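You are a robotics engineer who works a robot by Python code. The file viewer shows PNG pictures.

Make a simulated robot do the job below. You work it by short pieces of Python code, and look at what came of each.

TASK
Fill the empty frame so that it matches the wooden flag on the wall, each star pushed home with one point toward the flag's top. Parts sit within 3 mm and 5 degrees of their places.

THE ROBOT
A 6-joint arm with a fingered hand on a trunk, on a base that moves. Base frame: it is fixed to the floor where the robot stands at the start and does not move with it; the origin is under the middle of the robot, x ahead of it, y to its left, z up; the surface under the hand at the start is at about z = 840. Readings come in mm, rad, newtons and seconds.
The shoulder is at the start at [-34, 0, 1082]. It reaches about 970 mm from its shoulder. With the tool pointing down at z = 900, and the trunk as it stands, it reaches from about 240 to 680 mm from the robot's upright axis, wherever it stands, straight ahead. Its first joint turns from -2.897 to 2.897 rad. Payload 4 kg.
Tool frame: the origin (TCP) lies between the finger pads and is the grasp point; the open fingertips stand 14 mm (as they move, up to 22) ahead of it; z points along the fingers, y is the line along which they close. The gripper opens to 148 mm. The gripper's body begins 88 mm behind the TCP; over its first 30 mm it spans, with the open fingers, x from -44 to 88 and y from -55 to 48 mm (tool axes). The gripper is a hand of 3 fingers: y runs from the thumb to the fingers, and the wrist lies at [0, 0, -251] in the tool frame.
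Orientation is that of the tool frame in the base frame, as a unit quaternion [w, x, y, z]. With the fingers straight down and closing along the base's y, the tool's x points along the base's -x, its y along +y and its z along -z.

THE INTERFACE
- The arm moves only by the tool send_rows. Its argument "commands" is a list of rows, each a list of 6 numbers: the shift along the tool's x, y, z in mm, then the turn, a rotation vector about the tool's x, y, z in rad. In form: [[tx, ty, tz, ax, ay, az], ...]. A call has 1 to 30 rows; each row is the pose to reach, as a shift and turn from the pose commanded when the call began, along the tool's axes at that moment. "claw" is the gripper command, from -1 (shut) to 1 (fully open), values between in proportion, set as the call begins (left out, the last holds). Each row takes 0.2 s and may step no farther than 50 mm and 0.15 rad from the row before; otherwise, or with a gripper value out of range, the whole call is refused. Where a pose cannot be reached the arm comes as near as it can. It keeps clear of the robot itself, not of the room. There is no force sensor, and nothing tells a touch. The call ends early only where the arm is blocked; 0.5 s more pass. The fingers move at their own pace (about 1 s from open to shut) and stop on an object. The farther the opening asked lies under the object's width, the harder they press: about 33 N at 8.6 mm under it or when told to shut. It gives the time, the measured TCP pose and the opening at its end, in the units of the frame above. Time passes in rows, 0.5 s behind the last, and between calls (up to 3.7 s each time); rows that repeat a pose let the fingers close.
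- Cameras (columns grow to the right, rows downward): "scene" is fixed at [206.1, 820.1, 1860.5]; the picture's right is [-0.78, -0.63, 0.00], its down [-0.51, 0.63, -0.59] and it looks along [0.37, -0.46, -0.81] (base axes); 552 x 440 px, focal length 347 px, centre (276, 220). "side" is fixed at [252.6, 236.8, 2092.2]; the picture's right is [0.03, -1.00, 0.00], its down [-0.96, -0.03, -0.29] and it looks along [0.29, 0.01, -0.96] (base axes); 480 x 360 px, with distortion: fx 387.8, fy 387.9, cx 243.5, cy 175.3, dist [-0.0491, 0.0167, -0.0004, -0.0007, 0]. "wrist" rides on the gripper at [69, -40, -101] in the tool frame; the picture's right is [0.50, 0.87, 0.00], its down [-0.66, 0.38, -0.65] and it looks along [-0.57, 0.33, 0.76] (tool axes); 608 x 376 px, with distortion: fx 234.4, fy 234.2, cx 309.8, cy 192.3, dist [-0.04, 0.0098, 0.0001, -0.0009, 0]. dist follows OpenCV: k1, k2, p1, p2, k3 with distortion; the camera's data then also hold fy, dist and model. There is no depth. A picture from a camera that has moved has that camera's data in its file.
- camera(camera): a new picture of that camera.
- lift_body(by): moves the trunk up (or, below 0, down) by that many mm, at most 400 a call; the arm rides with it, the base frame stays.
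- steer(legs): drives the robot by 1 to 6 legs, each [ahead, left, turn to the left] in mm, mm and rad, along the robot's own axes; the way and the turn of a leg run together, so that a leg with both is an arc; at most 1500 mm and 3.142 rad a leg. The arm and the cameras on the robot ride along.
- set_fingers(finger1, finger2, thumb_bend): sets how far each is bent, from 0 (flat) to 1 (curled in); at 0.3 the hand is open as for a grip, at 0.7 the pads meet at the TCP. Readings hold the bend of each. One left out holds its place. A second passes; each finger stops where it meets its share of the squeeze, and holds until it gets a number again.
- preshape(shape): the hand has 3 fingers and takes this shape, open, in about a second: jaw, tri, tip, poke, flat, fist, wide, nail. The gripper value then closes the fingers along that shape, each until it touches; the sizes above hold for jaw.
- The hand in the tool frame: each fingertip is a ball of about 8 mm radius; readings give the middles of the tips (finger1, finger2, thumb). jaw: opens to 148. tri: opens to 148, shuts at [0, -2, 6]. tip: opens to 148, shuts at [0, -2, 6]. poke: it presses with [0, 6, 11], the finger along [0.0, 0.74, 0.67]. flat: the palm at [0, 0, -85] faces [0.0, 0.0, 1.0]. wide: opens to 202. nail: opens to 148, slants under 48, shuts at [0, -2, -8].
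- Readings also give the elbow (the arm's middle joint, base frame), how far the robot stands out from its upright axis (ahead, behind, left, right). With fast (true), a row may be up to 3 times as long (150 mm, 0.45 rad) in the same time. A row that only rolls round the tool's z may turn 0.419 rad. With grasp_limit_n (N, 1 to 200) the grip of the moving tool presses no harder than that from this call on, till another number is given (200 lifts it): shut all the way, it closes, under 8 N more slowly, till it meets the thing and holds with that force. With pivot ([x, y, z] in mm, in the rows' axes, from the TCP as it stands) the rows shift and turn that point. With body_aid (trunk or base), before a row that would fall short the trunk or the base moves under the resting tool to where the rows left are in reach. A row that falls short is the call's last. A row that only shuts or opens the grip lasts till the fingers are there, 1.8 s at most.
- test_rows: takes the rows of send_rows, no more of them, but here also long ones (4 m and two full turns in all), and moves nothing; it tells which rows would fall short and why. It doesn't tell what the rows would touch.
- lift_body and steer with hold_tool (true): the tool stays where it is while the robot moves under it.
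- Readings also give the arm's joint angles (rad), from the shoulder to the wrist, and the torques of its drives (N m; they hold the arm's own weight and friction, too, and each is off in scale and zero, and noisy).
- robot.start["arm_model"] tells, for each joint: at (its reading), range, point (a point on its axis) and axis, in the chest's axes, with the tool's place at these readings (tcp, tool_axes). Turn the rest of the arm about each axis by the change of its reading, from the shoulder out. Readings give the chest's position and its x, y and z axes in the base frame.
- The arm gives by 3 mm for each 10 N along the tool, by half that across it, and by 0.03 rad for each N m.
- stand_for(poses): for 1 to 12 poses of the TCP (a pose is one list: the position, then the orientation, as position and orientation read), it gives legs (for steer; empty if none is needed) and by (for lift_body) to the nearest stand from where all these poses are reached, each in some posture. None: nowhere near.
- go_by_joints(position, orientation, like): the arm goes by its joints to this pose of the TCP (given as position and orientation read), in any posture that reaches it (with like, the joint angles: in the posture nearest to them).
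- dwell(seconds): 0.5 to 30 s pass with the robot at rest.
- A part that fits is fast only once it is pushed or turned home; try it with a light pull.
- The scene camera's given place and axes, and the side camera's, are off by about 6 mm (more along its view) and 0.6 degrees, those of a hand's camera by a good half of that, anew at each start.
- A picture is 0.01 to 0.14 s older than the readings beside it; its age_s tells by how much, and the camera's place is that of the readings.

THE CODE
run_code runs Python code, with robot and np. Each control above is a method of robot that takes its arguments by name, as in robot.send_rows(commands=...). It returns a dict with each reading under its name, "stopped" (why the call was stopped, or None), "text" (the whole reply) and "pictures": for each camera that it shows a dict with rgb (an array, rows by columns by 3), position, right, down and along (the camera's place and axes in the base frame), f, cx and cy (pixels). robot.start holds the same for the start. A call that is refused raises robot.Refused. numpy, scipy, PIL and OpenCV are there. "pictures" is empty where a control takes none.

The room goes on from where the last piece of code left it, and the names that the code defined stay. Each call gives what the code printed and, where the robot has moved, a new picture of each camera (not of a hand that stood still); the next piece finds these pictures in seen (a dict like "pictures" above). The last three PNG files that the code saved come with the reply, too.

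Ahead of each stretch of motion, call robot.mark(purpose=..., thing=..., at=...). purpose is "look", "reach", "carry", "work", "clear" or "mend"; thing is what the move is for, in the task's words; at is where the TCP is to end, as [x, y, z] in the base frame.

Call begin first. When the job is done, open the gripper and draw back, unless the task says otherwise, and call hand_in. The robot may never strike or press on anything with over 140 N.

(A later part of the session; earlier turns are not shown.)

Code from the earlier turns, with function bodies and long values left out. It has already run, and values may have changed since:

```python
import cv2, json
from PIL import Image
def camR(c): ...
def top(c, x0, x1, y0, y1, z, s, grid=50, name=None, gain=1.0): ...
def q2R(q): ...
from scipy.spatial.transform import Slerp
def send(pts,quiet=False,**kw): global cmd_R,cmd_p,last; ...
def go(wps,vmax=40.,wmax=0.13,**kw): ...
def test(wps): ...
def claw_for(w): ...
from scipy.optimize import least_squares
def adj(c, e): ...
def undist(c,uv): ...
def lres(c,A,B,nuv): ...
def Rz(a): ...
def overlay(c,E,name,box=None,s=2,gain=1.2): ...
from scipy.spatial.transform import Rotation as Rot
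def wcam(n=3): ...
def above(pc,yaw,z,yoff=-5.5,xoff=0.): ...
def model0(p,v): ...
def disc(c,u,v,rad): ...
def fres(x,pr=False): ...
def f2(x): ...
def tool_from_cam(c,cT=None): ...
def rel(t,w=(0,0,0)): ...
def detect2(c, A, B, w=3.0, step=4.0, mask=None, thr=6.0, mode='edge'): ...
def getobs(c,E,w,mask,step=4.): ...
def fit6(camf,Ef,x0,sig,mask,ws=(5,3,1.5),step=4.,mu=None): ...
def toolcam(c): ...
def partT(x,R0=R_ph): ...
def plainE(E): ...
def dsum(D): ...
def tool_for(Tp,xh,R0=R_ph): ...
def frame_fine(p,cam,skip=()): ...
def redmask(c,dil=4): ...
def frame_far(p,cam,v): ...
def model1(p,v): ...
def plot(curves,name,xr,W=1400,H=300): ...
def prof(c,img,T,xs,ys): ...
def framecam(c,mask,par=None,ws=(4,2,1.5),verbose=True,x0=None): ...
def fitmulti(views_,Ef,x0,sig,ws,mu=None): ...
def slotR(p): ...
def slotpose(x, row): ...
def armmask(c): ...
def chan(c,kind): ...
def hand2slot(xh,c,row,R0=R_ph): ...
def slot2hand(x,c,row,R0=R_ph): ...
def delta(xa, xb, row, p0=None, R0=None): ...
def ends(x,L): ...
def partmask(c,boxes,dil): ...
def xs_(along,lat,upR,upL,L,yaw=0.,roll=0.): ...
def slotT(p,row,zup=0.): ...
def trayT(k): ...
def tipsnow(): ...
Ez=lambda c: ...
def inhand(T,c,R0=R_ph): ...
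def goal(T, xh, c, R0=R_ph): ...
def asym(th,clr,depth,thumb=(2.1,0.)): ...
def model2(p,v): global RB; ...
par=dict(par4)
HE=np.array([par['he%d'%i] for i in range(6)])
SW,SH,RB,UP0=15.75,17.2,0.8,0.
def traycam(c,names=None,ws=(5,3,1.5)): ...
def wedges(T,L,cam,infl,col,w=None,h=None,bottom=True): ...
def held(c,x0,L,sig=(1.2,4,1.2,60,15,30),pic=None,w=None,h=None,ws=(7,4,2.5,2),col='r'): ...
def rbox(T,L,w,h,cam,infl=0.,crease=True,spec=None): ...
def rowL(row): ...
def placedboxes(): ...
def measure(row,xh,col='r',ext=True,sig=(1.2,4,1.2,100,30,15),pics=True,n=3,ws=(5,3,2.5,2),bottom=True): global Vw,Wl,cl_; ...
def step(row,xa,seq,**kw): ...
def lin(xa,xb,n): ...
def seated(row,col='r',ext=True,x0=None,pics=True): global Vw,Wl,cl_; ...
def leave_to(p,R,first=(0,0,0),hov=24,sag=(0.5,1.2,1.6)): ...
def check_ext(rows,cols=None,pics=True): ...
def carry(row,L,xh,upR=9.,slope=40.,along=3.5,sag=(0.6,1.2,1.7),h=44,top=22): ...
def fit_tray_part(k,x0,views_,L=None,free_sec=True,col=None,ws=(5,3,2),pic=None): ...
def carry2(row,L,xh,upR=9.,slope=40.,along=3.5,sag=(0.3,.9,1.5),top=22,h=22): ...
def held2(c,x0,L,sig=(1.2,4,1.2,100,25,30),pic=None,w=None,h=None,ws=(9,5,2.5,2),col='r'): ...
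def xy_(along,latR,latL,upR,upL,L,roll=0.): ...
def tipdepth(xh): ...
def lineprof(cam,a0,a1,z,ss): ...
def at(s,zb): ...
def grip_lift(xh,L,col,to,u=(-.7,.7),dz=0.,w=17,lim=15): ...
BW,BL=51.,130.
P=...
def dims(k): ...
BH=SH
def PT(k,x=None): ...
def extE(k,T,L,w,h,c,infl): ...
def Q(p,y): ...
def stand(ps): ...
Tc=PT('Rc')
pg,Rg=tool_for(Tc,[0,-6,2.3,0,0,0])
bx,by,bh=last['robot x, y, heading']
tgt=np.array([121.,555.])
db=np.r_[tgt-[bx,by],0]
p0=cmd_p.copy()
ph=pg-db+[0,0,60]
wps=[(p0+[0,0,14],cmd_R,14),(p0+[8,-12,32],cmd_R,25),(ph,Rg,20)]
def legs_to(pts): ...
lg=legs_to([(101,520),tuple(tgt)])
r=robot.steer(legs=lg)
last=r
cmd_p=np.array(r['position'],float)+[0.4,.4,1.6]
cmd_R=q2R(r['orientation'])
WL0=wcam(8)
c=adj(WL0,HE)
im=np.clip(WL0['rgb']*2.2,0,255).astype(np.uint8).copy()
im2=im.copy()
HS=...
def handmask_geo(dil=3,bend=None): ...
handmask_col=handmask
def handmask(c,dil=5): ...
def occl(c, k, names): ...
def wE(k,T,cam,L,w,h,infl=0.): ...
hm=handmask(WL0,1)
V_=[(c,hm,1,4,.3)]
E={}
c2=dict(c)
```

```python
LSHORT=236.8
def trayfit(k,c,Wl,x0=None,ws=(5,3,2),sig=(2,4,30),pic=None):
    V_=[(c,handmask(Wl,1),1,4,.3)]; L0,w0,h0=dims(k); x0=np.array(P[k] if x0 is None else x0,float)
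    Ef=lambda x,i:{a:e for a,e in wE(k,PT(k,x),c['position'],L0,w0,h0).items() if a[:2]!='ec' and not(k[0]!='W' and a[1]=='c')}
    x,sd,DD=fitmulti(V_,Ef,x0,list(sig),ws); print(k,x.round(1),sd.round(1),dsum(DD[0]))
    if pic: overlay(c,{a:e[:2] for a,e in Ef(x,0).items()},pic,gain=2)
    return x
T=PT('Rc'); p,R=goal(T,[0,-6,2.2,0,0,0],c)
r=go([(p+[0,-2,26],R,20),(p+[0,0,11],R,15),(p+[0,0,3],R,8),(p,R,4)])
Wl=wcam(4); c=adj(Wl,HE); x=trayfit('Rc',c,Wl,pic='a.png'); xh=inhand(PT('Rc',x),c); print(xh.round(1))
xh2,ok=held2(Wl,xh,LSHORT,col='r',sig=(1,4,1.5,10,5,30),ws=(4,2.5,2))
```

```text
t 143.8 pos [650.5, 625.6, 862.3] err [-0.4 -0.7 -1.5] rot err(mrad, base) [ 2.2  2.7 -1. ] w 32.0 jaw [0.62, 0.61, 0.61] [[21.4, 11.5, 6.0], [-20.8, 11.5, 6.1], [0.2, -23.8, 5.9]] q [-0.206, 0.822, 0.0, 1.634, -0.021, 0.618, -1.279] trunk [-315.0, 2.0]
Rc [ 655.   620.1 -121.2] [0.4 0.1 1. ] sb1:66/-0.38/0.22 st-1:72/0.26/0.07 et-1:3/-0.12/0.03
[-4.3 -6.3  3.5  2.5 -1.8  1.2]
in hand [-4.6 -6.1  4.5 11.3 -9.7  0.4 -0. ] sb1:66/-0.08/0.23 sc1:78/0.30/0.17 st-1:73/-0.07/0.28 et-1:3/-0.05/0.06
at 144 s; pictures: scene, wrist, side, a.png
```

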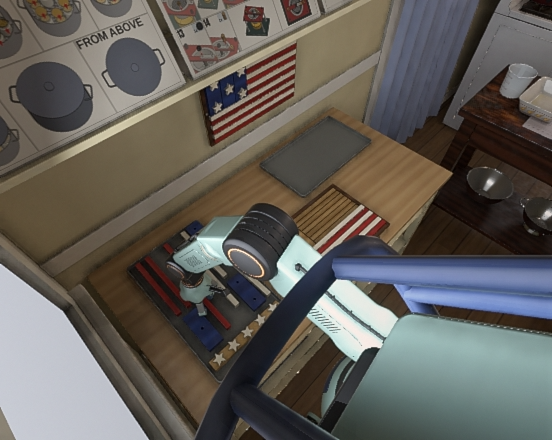

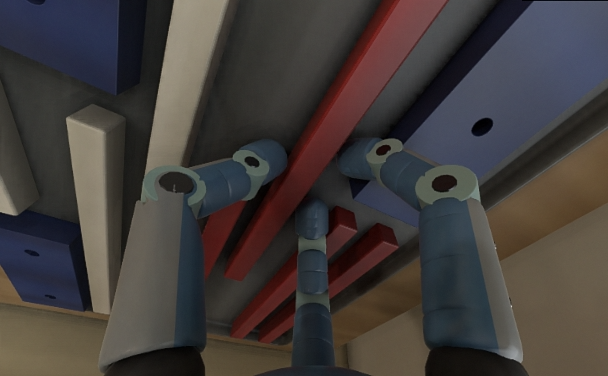

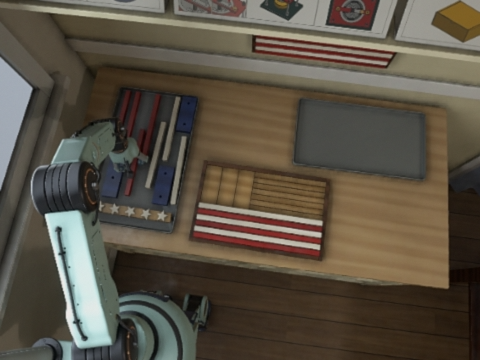

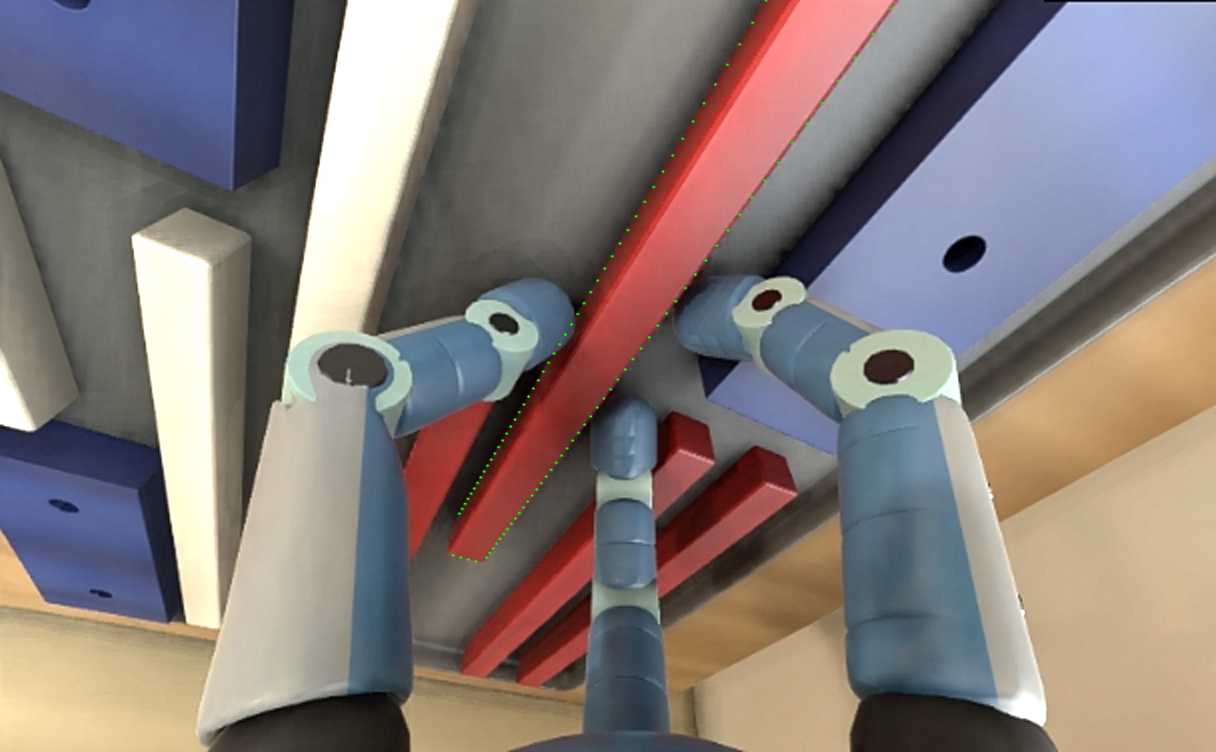

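```python
def pixrays(c):
    if not hasattr(pixrays,'n'):
        uv=np.stack(np.meshgrid(np.arange(608.),np.arange(376.)),-1).reshape(-1,2); n=undist(c,uv); pixrays.n=np.c_[n[:,:2],np.ones(len(n))]
    return (pixrays.n@camR(c))
def hit(o,D,box,inf=0.):
    (p,R),L,w,h=box; ol=R.T@(o-p); Dl=D@R; lo=np.array([-L/2-inf,-w/2-inf,-h]); hi=np.array([L/2+inf,w/2+inf,inf])
    with np.errstate(divide='ignore',invalid='ignore'):
        t1=(lo-ol)/Dl; t2=(hi-ol)/Dl
    tn=np.minimum(t1,t2).max(1); tf=np.maximum(t1,t2).min(1)
    return np.where((tn<tf)&(tn>0),tn,np.inf)
def occmasks(c,boxes,dil=2):
    D=pixrays(c); o=np.array(c['position'],float); H_={k:hit(o,D,b) for k,b in boxes.items()}; out={}
    for k,b in boxes.items():
        t=hit(o,D,b,2.5); oth=np.min([v for j,v in H_.items() if j!=k]+[np.full(len(t),np.inf)],0)
        out[k]=cv2.dilate((np.isfinite(t)&(oth<t)).reshape(376,608).astype(np.uint8),np.ones((2*dil+1,2*dil+1),np.uint8))>0
    return out
```

```text
at 144 s; pictures: none, as the robot has not moved
```

```python
ZL=par['zt']; BW=51.2
def PT(k,x=None,z=None):
    x=P[k] if x is None else x
    return np.array([x[0],x[1],(ZL if z is None else z)+(BH-SH if k[0]=='B' else 0)]),Rz(x[2]/1000+np.pi)
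def silE(k,T,cam,L,w,h,infl=0.):
    E=rbox(T,L,w,h,cam,infl=infl,crease=False)
    return {a:(e[:3]+('f',1) if k[0]=='R' else e) for a,e in E.items()}
LV=[(WL0,handmask_geo(3,[.62,.61,.61])),(Wl,handmask_geo(3,[.62,.61,.61]))]
def bundle(LV,names,ws=(5,3,2),free=True):
    global ZL,LSHORT,BW,BL,BH
    nv=len(LV); n=len(names); g0=np.array([ZL,LSHORT,BW,BL,BH,-.3])
    x=np.r_[np.concatenate([P[k] for k in names]),g0,np.zeros(6*nv)]; mu=x.copy()
    sig=np.r_[np.tile([3,3,15.],n),np.array([1.5,2,2,2,1.,.4])*(1 if free else .01),np.tile([.7,.7,.7,2.5,2.5,2.5],nv)]
    C0=[adj(v[0],HE) for v in LV]
    def boxes(x):
        g=x[3*n:3*n+6]; B={}
        for j,k in enumerate(names):
            q=x[3*j:3*j+3]; blk=k[0]=='B'
            B[k]=((np.array([q[0],q[1],g[0]+(g[4]-SH if blk else 0)]),Rz(q[2]/1000+np.pi)),)+((g[3],g[2],g[4]) if blk else (g[1],SW,SH))
        return B
    cams=lambda x:[adj(C0[i],x[3*n+6+6*i:3*n+12+6*i]) for i in range(nv)]
    def Es(x,c): return {k:silE(k,b[0],c['position'],*b[1:],infl=x[3*n+5] if k[0]=='R' else 0) for k,b in boxes(x).items()}
    for w in ws:
        O=[]
        for c,v in zip(cams(x),LV):
            om=occmasks(c,boxes(x)); E=Es(x,c); O.append({k:getobs(c,E[k],w,v[1]|om[k],5) for k in names})
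        def res(x,det=False):
            out=[];DD={}
            for i,c in enumerate(cams(x)):
                E=Es(x,c)
                for k in names:
                    for a,nn in O[i][k].items():
                        v=lres(c,E[k][a][0],E[k][a][1],nn) if a in E[k] else np.zeros(len(nn)); DD[(i,k,a)]=v
                        s=v/max(.25,w/6); out.append(min(1,np.sqrt((8 if a[0]=='s' else 3)/len(v)))*np.sign(s)*np.sqrt(2*np.log1p(s*s/2)))
            return DD if det else np.r_[np.concatenate(out),(x-mu)/sig]
        so=least_squares(res,x,x_scale=np.minimum(sig,5),max_nfev=15); x=so.x
    sd=np.sqrt(np.diag(np.linalg.inv(so.jac.T@so.jac))); DD=res(x,True)
    for j,k in enumerate(names): P[k]=list(x[3*j:3*j+3]); print(k,x[3*j:3*j+3].round(1),sd[3*j:3*j+3].round(1),' '.join('%d%s:%.1f'%(i,a,np.median(v)) for (i,kk,a),v in DD.items() if kk==k))
    print('z,L,BW,BL,BH,infl',x[3*n:3*n+6].round(2),sd[3*n:3*n+6].round(2)); print(x[3*n+6:].reshape(-1,6).round(2))
    if free: ZL,LSHORT,BW,BL,BH=x[3*n:3*n+5]
    return cams(x)
P['Rc']=[652,618.8,-121]
inleft=list(P)
cs=bundle(LV,inleft,ws=(6,4,2.5,2))
c=cs[-1]; xh=inhand(PT('Rc'),c); print(xh.round(1))
E={}
for k in P: E.update({k+a:e[:2] for a,e in rbox(PT(k),*dims(k),c['position'],crease=False).items()})
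overlay(c,E,'a.png',s=2,gain=2.2)
```

```text
Ra [ 796.7  683.3 -115.8] [0.7 0.6 2.2] 0sb1:0.1 0st-1:-0.1 0et-1:0.1 1sb1:-0.0 1st-1:0.0 1eb1:0.0 1et-1:-0.0
Rb [ 792.6  647.3 -116.9] [0.7 0.6 2. ] 0sb1:-0.1 0st-1:0.0 0et-1:0.1 1sb1:-0.0 1st-1:0.1 1eb1:-0.0 1et-1:-0.0
Rc [ 651.6  618.6 -122. ] [0.5 0.5 1.8] 0sb1:-0.0 0st-1:-0.0 0et-1:0.1 1sb1:-0.1 1st-1:0.1 1et-1:-0.1
Rd [ 784.3  576.  -113.9] [0.7 0.5 2.1] 0sb1:0.5 0st-1:-0.1 0eb1:-0.1 0et-1:0.0 1st-1:-0.1
Wa [ 676.6  550.1 -139.8] [3.  0.6 1.9] 0st1:-0.1 0st-1:0.0 1st1:-0.0 1sb-1:0.1
Wb [ 776.1  504.2 -116. ] [0.6 0.5 1.9] 0st1:0.0 0sb-1:0.0 0eb1:0.1 1st1:-0.0 1sb-1:0.0 1eb1:-0.0 1et-1:-0.1
Wc [627.7 467.6 -88.3] [0.6 0.5 2.3] 0st1:0.2 0sb-1:0.0 0et-1:0.1 1sb-1:-0.2 1et-1:-0.1
B1 [ 591.1  683.8 -118. ] [0.5 0.5 2.5] 0sb1:0.0 0st-1:0.1 0et1:-0.0 1sb1:-0.1 1st-1:0.0 1et-1:0.2
B2 [ 572.   514.8 -112.3] [0.5 0.5 3.7] 0st1:0.8 0sb-1:-0.3 0et-1:-0.0 1sb-1:0.1 1et-1:-0.0
B3 [828.6 455.5 -88. ] [0.7 0.7 4.1] 0st1:-0.4 0eb1:-0.1 0et-1:-0.2 1st1:0.5 1eb1:0.3 1et-1:-0.1
z,L,BW,BL,BH,infl [860.62 236.04  51.53 129.78  17.7   -0.01] [0.52 0.69 0.24 0.41 0.2  0.03]
[[ 0.76  0.95 -0.38  1.23 -1.64 -1.27]
 [-0.84 -1.19  0.31  2.08 -1.48  0.34]]
[-1.3 -6.8  1.9  0.7 -3.1  0.8]
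at 144 s; pictures: a.png
```

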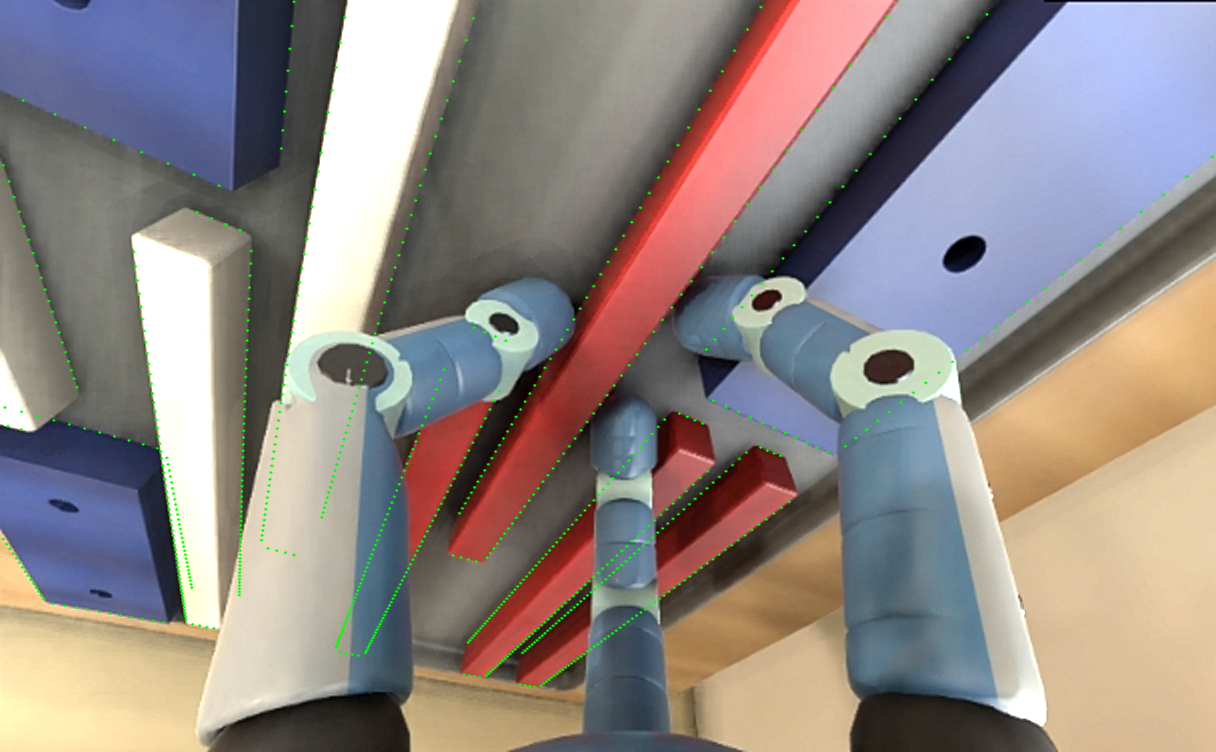

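```python
P['B3']=[828.6,455.0,-116]; LSHORT=236.4; BH=17.4; BW=51.3
pto=tool_for(slotpose(np.zeros(6),1),[0,-5.5,2,-80,0,0])[0]
xh,ok=grip_lift(xh,LSHORT,'r',('short red stripe',pto),u=(-.5,-.8)); print(ok)
```

```text
t 145.1 pos [650.5, 625.6, 862.5] err [-0.4 -0.7 -1.3] rot err(mrad, base) [ 2.2  2.7 -1. ] w 21.5 jaw [0.71, 0.71, 0.64] [[5.4, 8.7, 0.6], [-6.0, 9.1, 1.0], [0.0, -18.3, 4.6]] q [-0.206, 0.82, 0.0, 1.635, -0.021, 0.616, -1.279] trunk [-315.0, 2.0]
t 146.2 pos [646.3, 622.6, 889.4] err [-2.1  0.3 -2.4] rot err(mrad, base) [ 4.2  2.6 -1. ] w 21.6 jaw [0.71, 0.71, 0.64] [[6.3, 9.2, 2.3], [-6.0, 9.1, 1.0], [0.0, -18.3, 4.6]] q [-0.201, 0.759, 0.0, 1.658, -0.019, 0.653, -1.286] trunk [-315.0, 2.0]
in hand [ -0.9  -4.3   2.2 -63.8 -37.9  10.4  -0.1] sb1:64/-0.00/0.07 sc1:72/0.18/0.34 st-1:66/-0.00/0.20 et-1:4/0.04/0.03
True
at 146 s; pictures: scene, wrist, side, b.png
```

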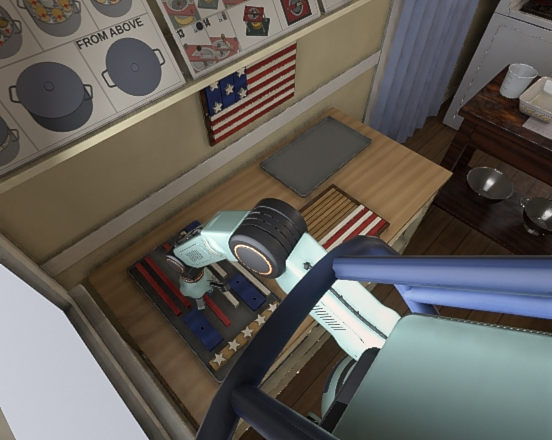

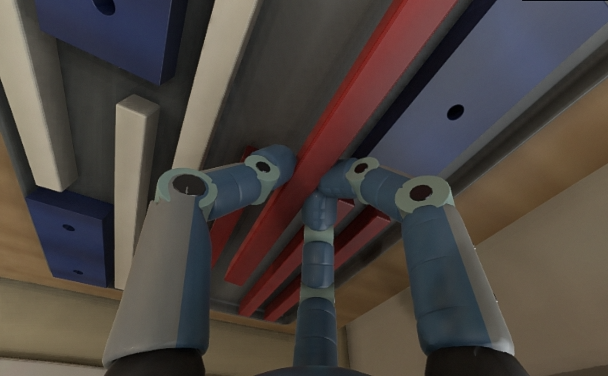

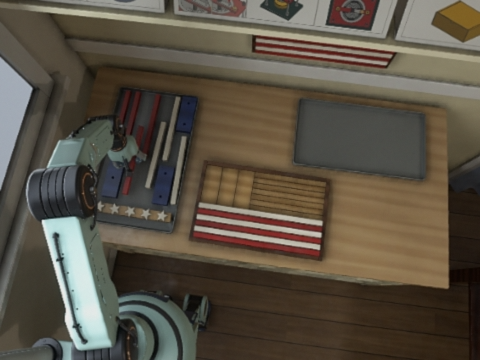

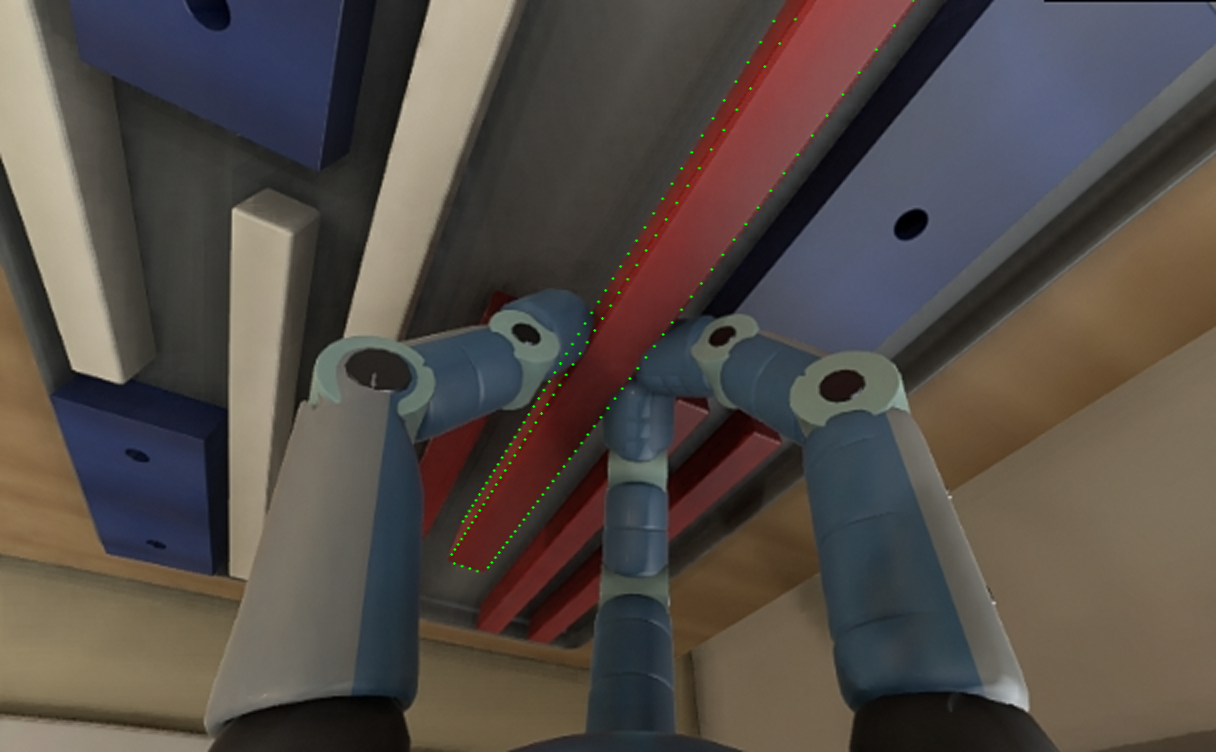

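```python
inleft.remove('Rc'); L=LSHORT
def carry3(row,L,xh,upR=11.,slope=50.,along=3.5,sag=(0.3,.9,1.5),top=20,h=18):
    x=xs_(along,0,upR,upR+slope*L/1e3,L); p,R=tool_for(slotpose(x,row),xh); p=p+np.array(sag)
    p0=cmd_p.copy(); u=p-p0; u[2]=0; u/=np.linalg.norm(u); sl=Slerp([0,1],Rot.from_matrix([cmd_R,R])); Rt=lambda t:sl(t).as_matrix()
    return [(p0+u*16+[0,0,h*.6],Rt(.02),22),(p0+u*48+[0,0,h],Rt(.08),36),(p-u*38+[0,0,top],Rt(.95),40),(p-u*5+[0,0,7],R,38),(p,R,9)]
xh[4]=-25
wps=carry3(1,L,xh,upR=13); test(wps); r=go(wps)
xc=measure(1,xh,col='r'); print(tipdepth(slot2hand(xc,cl_,1)))
```

```text
every row is in reach
t 149.5 pos [609.6, 98.2, 888.1] err [-0.9 -0.9 -0.8] rot err(mrad, base) [-2.3  0.7  2.8] w 21.4 jaw [0.71, 0.71, 0.64] [[5.9, 7.6, 2.0], [-6.9, 7.6, 0.9], [0.0, -18.3, 4.6]] q [0.682, 1.164, 0.0, 0.822, 0.073, 1.196, -0.654] trunk [-315.0, 2.0]
frame cam [ 0.45  0.25 -0.45 -0.13  0.18  0.6 ] [0.25 0.38 0.3  1.6  0.99 0.86] 322 mad 0.13
wrist: right end: lat -0.83 up 14.32 | left end: lat 2.08 up 32.55 | along 0.80 roll -19 | sd [1.1 0.2 0.6 9.6 5.1 1.6] | hand [ -2.   -5.4  -1.7 -82.5   3.8  -1.8]
     sb1:65/-0.00/0.08 sc1:72/-0.17/0.62 st-1:66/0.14/0.87 et-1:4/-0.06/0.06
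all:   right end: lat -0.88 up 15.54 | left end: lat 1.43 up 29.97 | along 3.13 roll -13 [ 0.2 -1.4  0. ]
[[  6.3 -11.2  -5.5]
 [ -5.7 -11.5  -4.6]
 [  0.3  14.4  -6.6]]
at 150 s; pictures: scene, wrist, side, a.png
```

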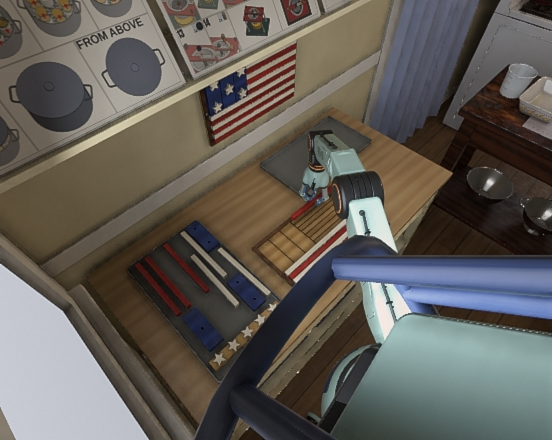

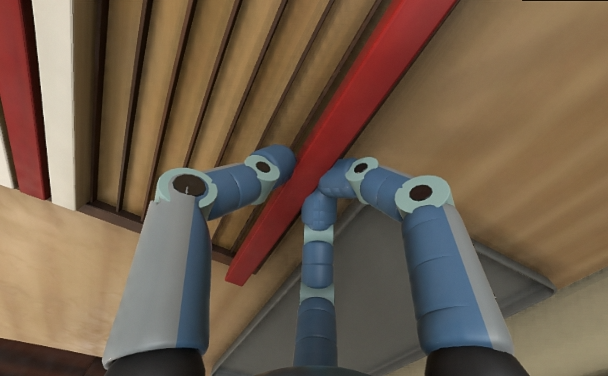

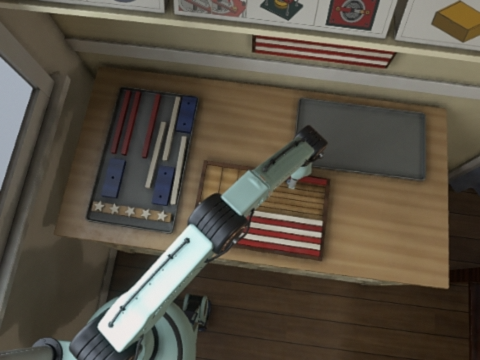

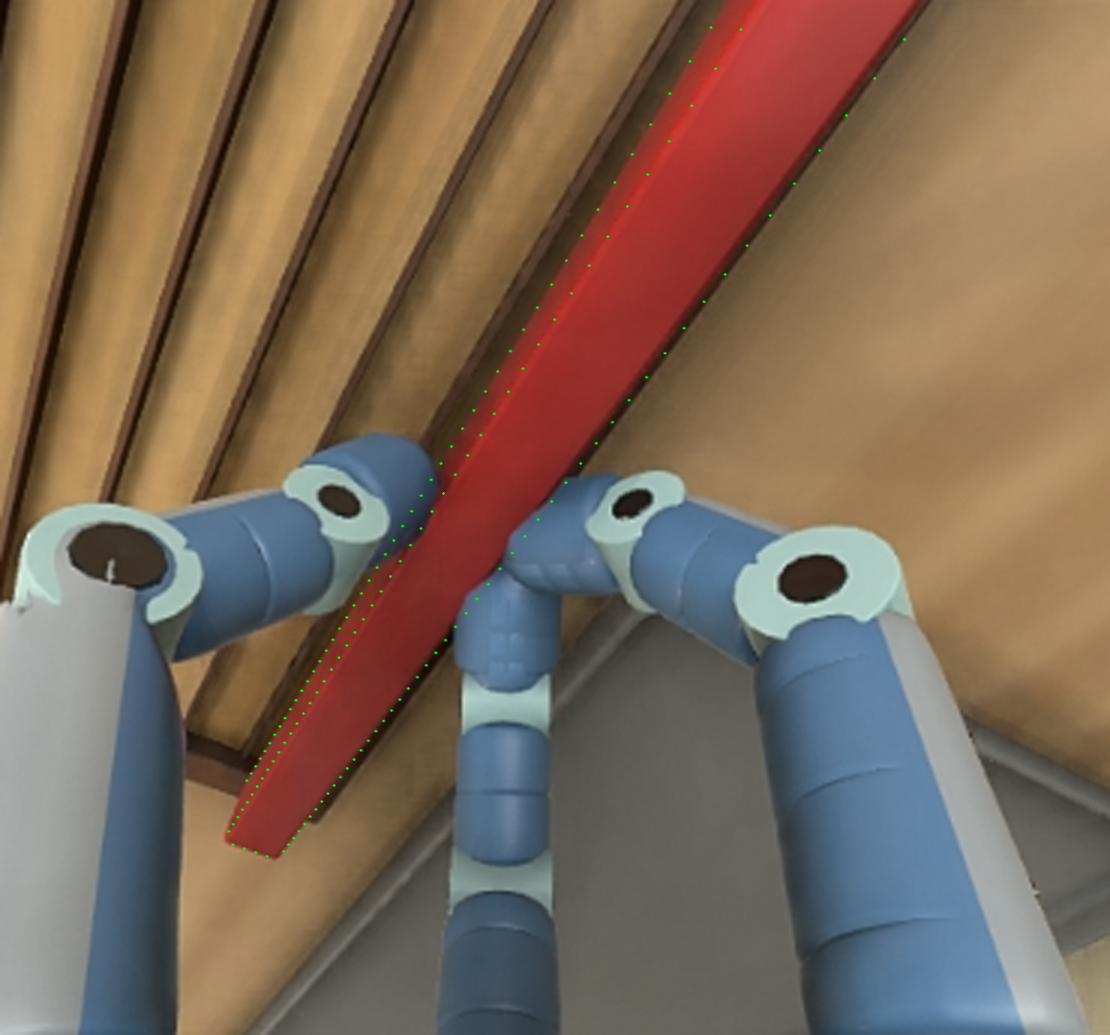

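```python
def wedges(T,L,cam,infl,col,w=None,h=None,bottom=True):
    E=rbox(T,L,w or SW,h or SH,cam,infl=infl)
    for k in list(E):
        if k[0]=='e':
            if k[1]=='t': E[k]=E[k][:3]+({'r':'f','w':'w','b':'blue'}[col],1)
            else: del E[k]
        elif k[1]=='b' and not bottom: del E[k]
        elif k[1]=='t' and USECOL: E[k]=E[k][:3]+({'r':'f','w':'w','b':'blue'}[col],1)
    return E
USECOL=True
xh=np.array([-1,-4.8,1,-75,-20,3.])
xc=measure(1,xh,col='r'); print(tipdepth(slot2hand(xc,cl_,1)))
```

```text
frame cam [ 0.49  0.23 -0.47 -0.12  0.14  0.51] [0.24 0.38 0.3  1.53 0.91 0.81] 321 mad 0.13
wrist: right end: lat -0.91 up 15.00 | left end: lat 1.08 up 26.39 | along 1.82 roll -8 | sd [1.1 0.2 0.6 9.4 5.1 1.6] | hand [ -1.2  -4.7   1.1 -71.6 -24.9   3.6]
     sb1:64/-0.00/0.06 sc1:74/0.11/0.34 st-1:67/-0.01/0.05 et-1:4/0.01/0.05
all:   right end: lat -0.83 up 15.80 | left end: lat 1.73 up 28.81 | along 2.82 roll -7 [-0.2 -1.4 -0.1]
[[  5.7 -10.7  -2.4]
 [ -6.3 -11.1  -1.8]
 [ -0.4  14.8  -3.9]]
at 150 s; pictures: scene, wrist, side, a.png
```

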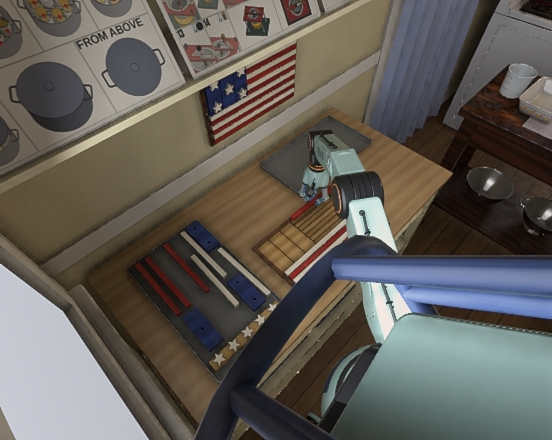

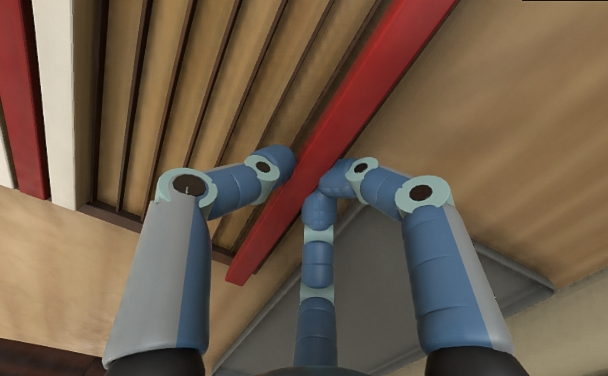

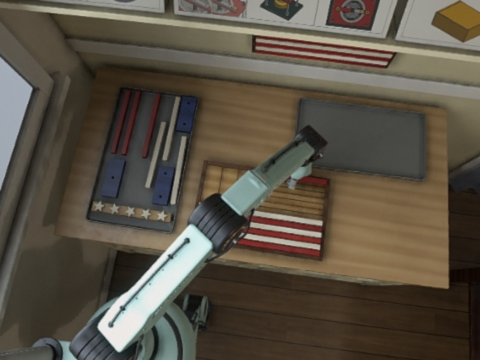

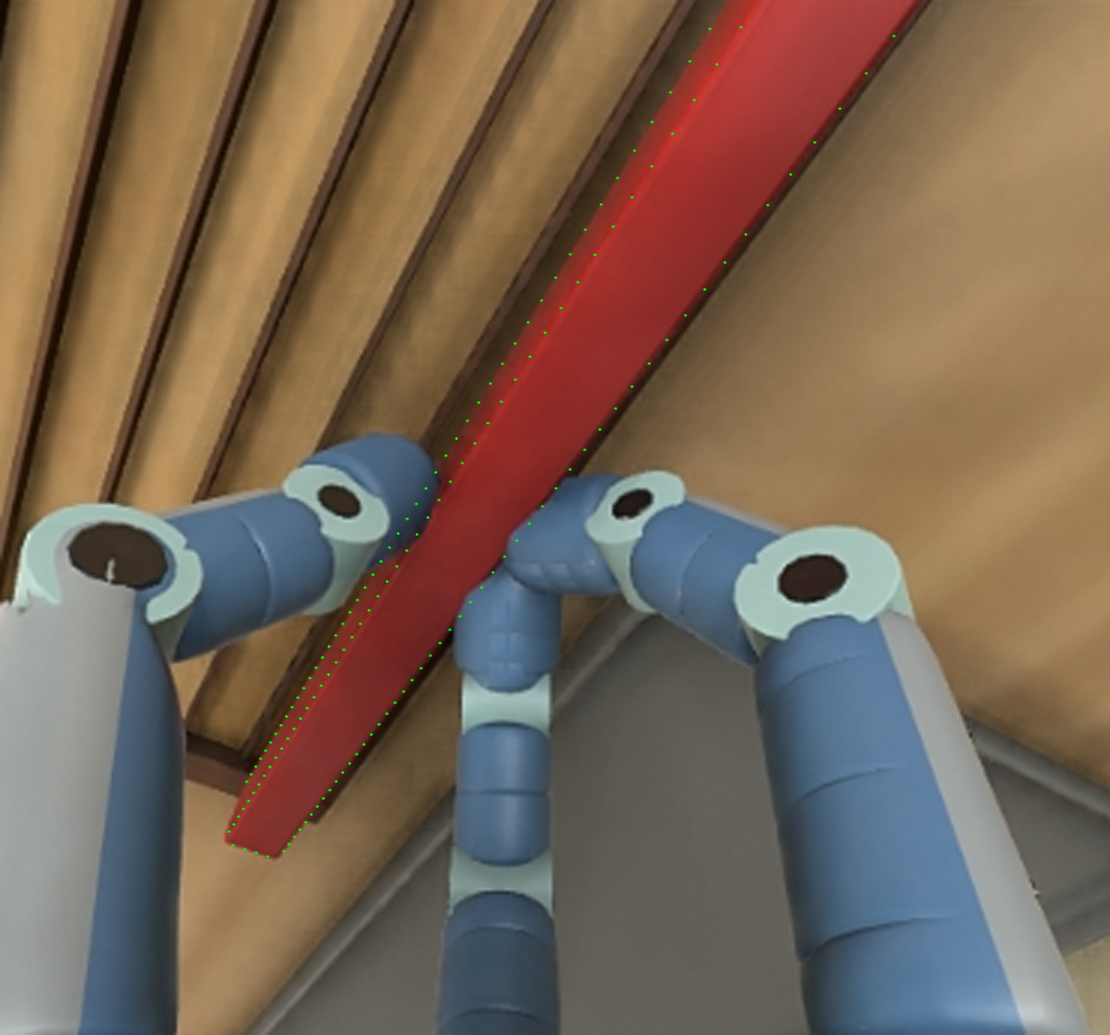

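```python
def latR(x,L): return x[1]-x[5]*L/2e3
def latL(x,L): return x[1]+x[5]*L/2e3
def upR(x,L): return x[2]+x[4]*L/2e3
def upL(x,L): return x[2]-x[4]*L/2e3
xa=xc.copy(); xa[0]=2.3; xh=slot2hand(xa,cl_,1)
r=step(1,xa,[xy_(3,.3,.3,10.5,22,L),xy_(3,.4,.3,7,18.5,L),xy_(3,.3,.3,5.2,16.5,L)])
xc=measure(1,xh,ext=False,pics=False)
if abs(latR(xc,L)-.1)<.55:
    xh=slot2hand(xc,cl_,1)
    r=step(1,xc,[xy_(3,.1,.1,3.2,14.5,L),xy_(2.5,.1,.1,1.0,12.5,L)])
    xc=measure(1,xh)
```

```text
t 150.4 pos [609.4, 99.8, 878.2] err [-1.   0.1 -0.8] rot err(mrad, base) [ 3.9 -3.  -4.7] w 21.4 jaw [0.71, 0.71, 0.64] [[5.9, 7.6, 2.0], [-6.9, 7.6, 0.9], [0.0, -18.3, 4.6]] q [0.682, 1.185, 0.0, 0.808, 0.075, 1.196, -0.641] trunk [-315.0, 2.0]
frame cam [ 0.08  0.33  0.31 -1.14  0.1  -0.95] [0.21 0.37 0.31 1.56 0.96 0.74] 315 mad 0.13
wrist: right end: lat 1.01 up 4.81 | left end: lat -0.49 up 17.49 | along 3.11 roll -4 | sd [1.1 0.2 0.6 9.2 5.2 1.6] | hand [ -1.1  -4.7   1.  -73.3 -25.4   3.3]
     sb1:66/-0.00/0.07 sc1:74/0.08/0.25 st-1:67/-0.03/0.07 et-1:4/0.00/0.01
at 150 s; pictures: scene, wrist, side
```

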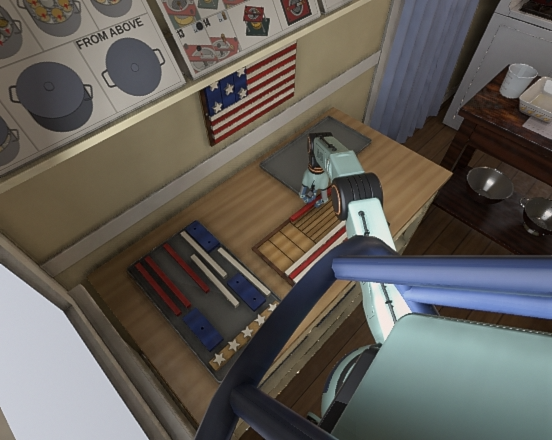

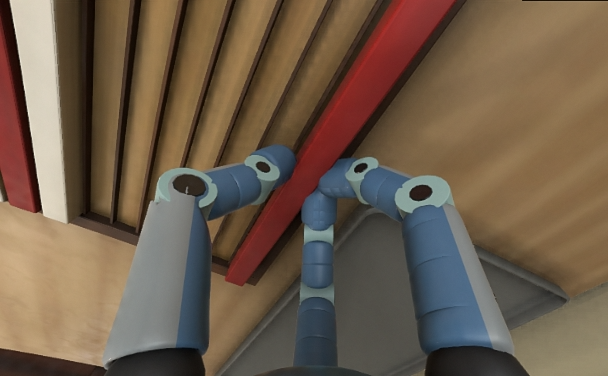

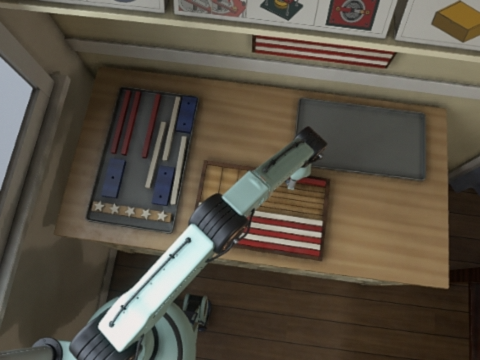

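```python
xh=slot2hand(xc,cl_,1)
r=step(1,xc,[xy_(3,-.3,.1,4.6,16,L),xy_(2.6,-.3,.1,2.8,14.3,L),xy_(2.2,-.1,.1,1.0,12.5,L)])
xc=measure(1,xh,pics=False)
```

```text
t 151.3 pos [608.2, 97.5, 873.0] err [-2.4 -1.3 -1.6] rot err(mrad, base) [ 0.6 -1.6 -3. ] w 21.4 jaw [0.71, 0.71, 0.64] [[5.9, 7.6, 2.0], [-6.9, 7.6, 0.9], [0.0, -18.3, 4.6]] q [0.681, 1.199, 0.0, 0.794, 0.065, 1.197, -0.642] trunk [-315.0, 2.0]
frame cam [-0.03 -0.29  0.65 -0.37  0.09  1.76] [0.17 0.25 0.19 1.07 0.63 0.59] 349 mad 0.14
wrist: right end: lat 0.04 up 0.48 | left end: lat 0.88 up 12.01 | along 1.04 roll 0 | sd [1.1 0.2 0.6 9.2 5.1 1.6] | hand [ -1.4  -4.7   0.9 -75.2 -23.1   2.4]
     sb1:64/-0.00/0.06 sc1:73/0.04/0.22 st-1:67/-0.02/0.11 et-1:4/-0.03/0.05
all:   right end: lat 0.09 up 1.27 | left end: lat 1.77 up 15.48 | along 1.92 roll 2 [-0.2 -0.9 -0. ]
at 151 s; pictures: scene, wrist, side
```

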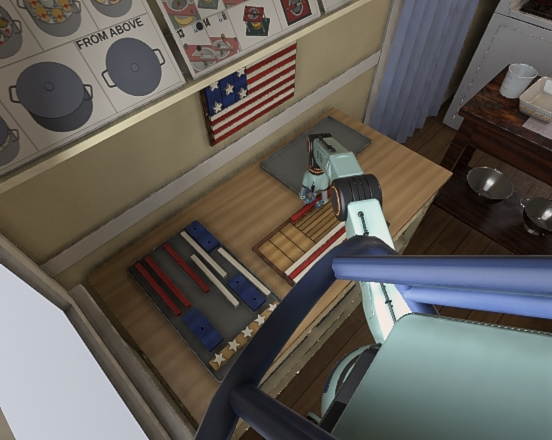

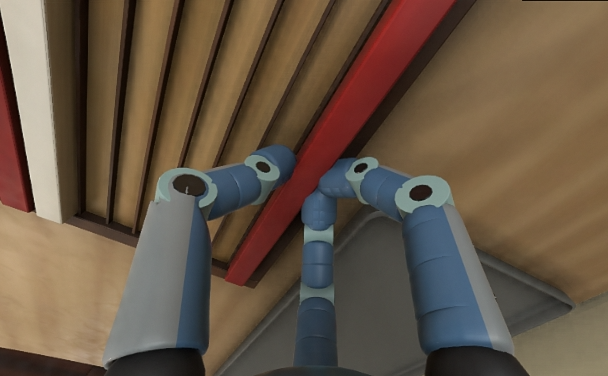

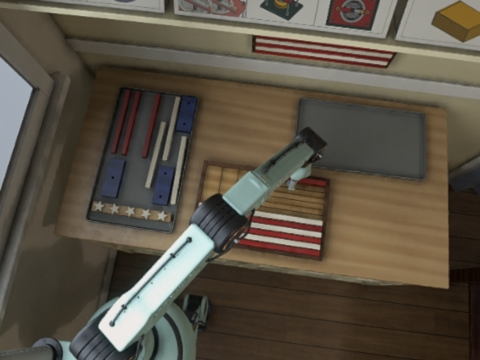

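```python
xa=xc.copy(); xa[0]=1.4; xh=slot2hand(xa,cl_,1)
r=step(1,xa,[xy_(0,.1,.4,.7,11,L),xy_(-.9,.1,.2,.7,8.5,L),xy_(-.7,.1,.2,.7,5.5,L),xy_(-.6,.1,.2,.8,3.2,L)])
xc=measure(1,xh)
```

```text
t 152.3 pos [608.0, 96.0, 869.3] err [-2.7 -0.9 -0.9] rot err(mrad, base) [-0.4 -1.   0.4] w 21.4 jaw [0.71, 0.71, 0.64] [[5.9, 7.6, 2.0], [-6.9, 7.6, 0.9], [0.0, -18.3, 4.6]] q [0.67, 1.183, 0.0, 0.834, 0.031, 1.147, -0.616] trunk [-315.0, 2.0]
frame cam [-0.36 -0.48  0.04 -0.46  1.74  0.89] [0.17 0.28 0.23 1.17 0.58 0.57] 346 mad 0.13
wrist: right end: lat -0.26 up 1.42 | left end: lat 0.42 up 3.34 | along 0.02 roll -8 | sd [1.1 0.2 0.6 9.3 5.2 1.5] | hand [ -1.4  -4.8   0.9 -83.  -23.3   2. ]
     sb1:65/0.02/0.09 sc1:74/0.11/0.26 st-1:67/-0.02/0.09 et-1:4/-0.03/0.04
all:   right end: lat -0.24 up 1.82 | left end: lat 1.30 up 6.76 | along 0.34 roll -9 [-0.2 -0.6 -0.1]
at 152 s; pictures: scene, wrist, side, a.png
```

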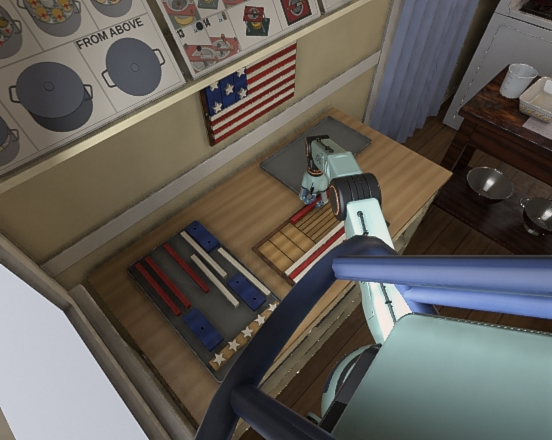

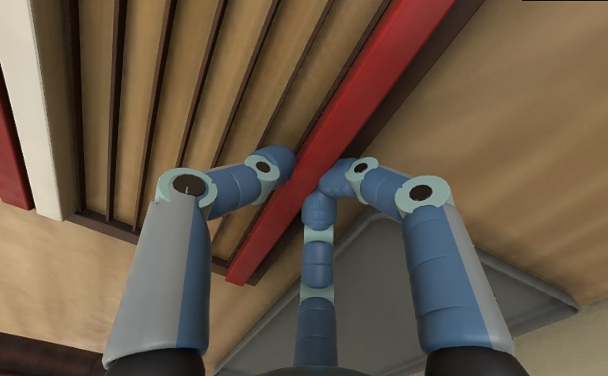

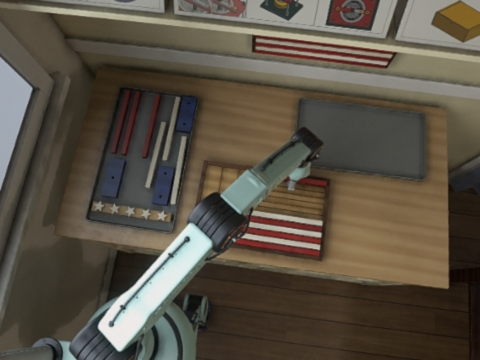

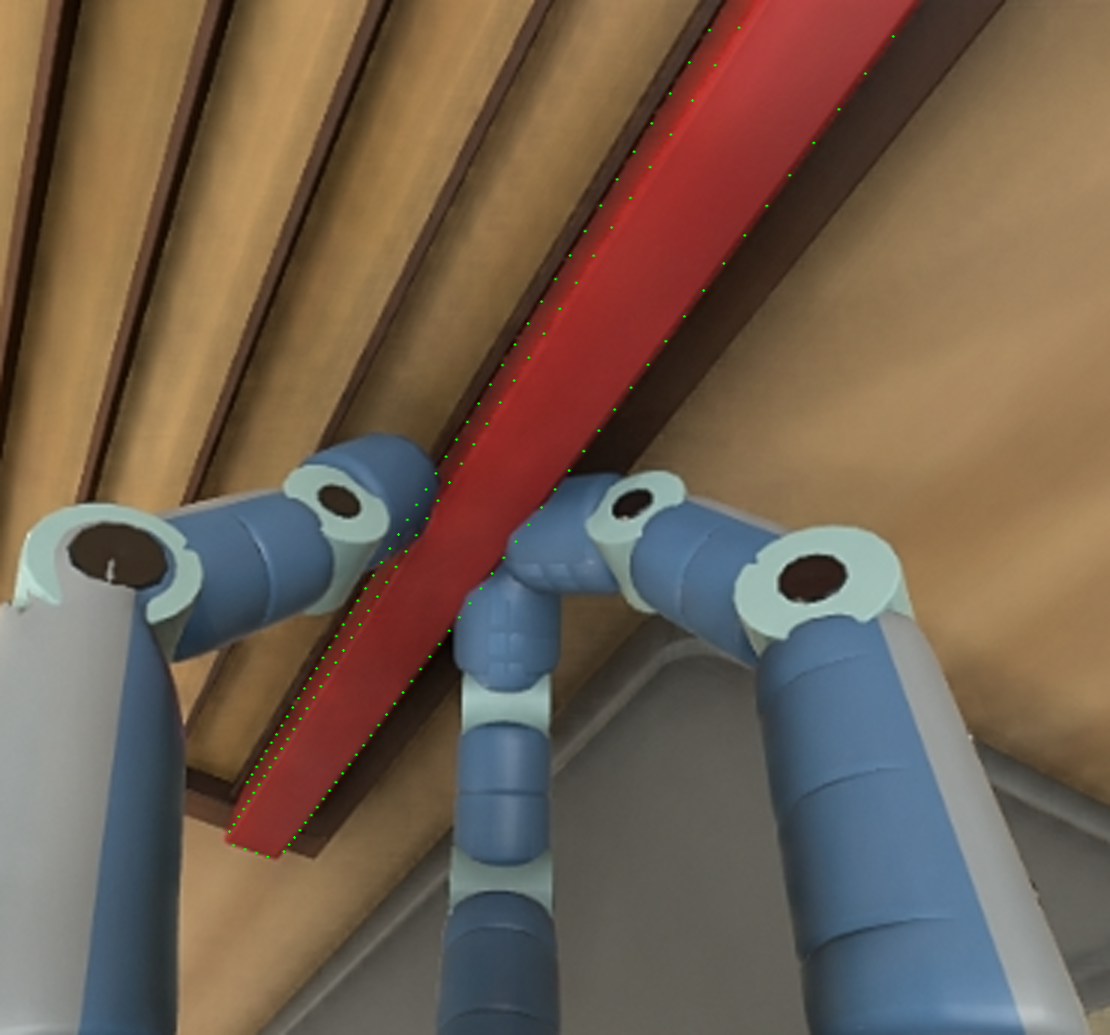

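```python
xh=slot2hand(xc,cl_,1)
r=step(1,xc,[xy_(-.8,0,.2,1.5,3.0,L),xy_(-.7,0,.2,1.8,1.6,L)])
robot.mark(purpose='clear',thing='short red stripe',at=[float(v) for v in cmd_p+[0,0,3]])
p0=cmd_p.copy()
r=send([(p0+[0,0,1],cmd_R),(p0+[0,0,3],cmd_R)],claw=claw_for(32))
xc=seated(1,col='r')
```

```text
t 152.9 pos [609.2, 95.9, 869.6] err [-1.4 -0.3  0.1] rot err(mrad, base) [ 2.2 -4.1  1.2] w 21.8 jaw [0.71, 0.71, 0.64] [[5.5, 8.7, 0.6], [-6.9, 7.6, 0.9], [0.0, -18.3, 4.6]] q [0.668, 1.19, 0.0, 0.824, 0.023, 1.154, -0.611] trunk [-315.0, 2.0]
t 153.8 pos [609.9, 94.3, 873.0] err [-0.7 -1.9  0.5] rot err(mrad, base) [ 0.7 -5.4  1.3] w 33.1 jaw [0.61, 0.62, 0.61] [[21.2, 12.6, 6.1], [-19.7, 10.3, 5.1], [0.2, -24.4, 5.3]] q [0.668, 1.182, 0.0, 0.829, 0.023, 1.155, -0.611] trunk [-315.0, 2.0]
frame cam [ 0.31  0.94  1.23 -1.15 -0.8  -0.19] [0.16 0.26 0.21 1.11 0.58 0.55] 320 mad 0.14
wrist: right end: lat 0.37 up 0.02 | left end: lat 0.08 up -1.18 | along -0.14 roll 11 | sd [ 0.6  0.2  0.7 23.8  5.6  1.8]
     sc1:77/0.11/0.26 st-1:71/-0.02/0.11 et-1:3/-0.03/0.12
all:   right end: lat 0.35 up 0.41 | left end: lat 0.80 up 1.91 | along -0.09 roll -43 [-0.3 -0.8  0. ]
at 154 s; pictures: scene, wrist, side, a.png
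```

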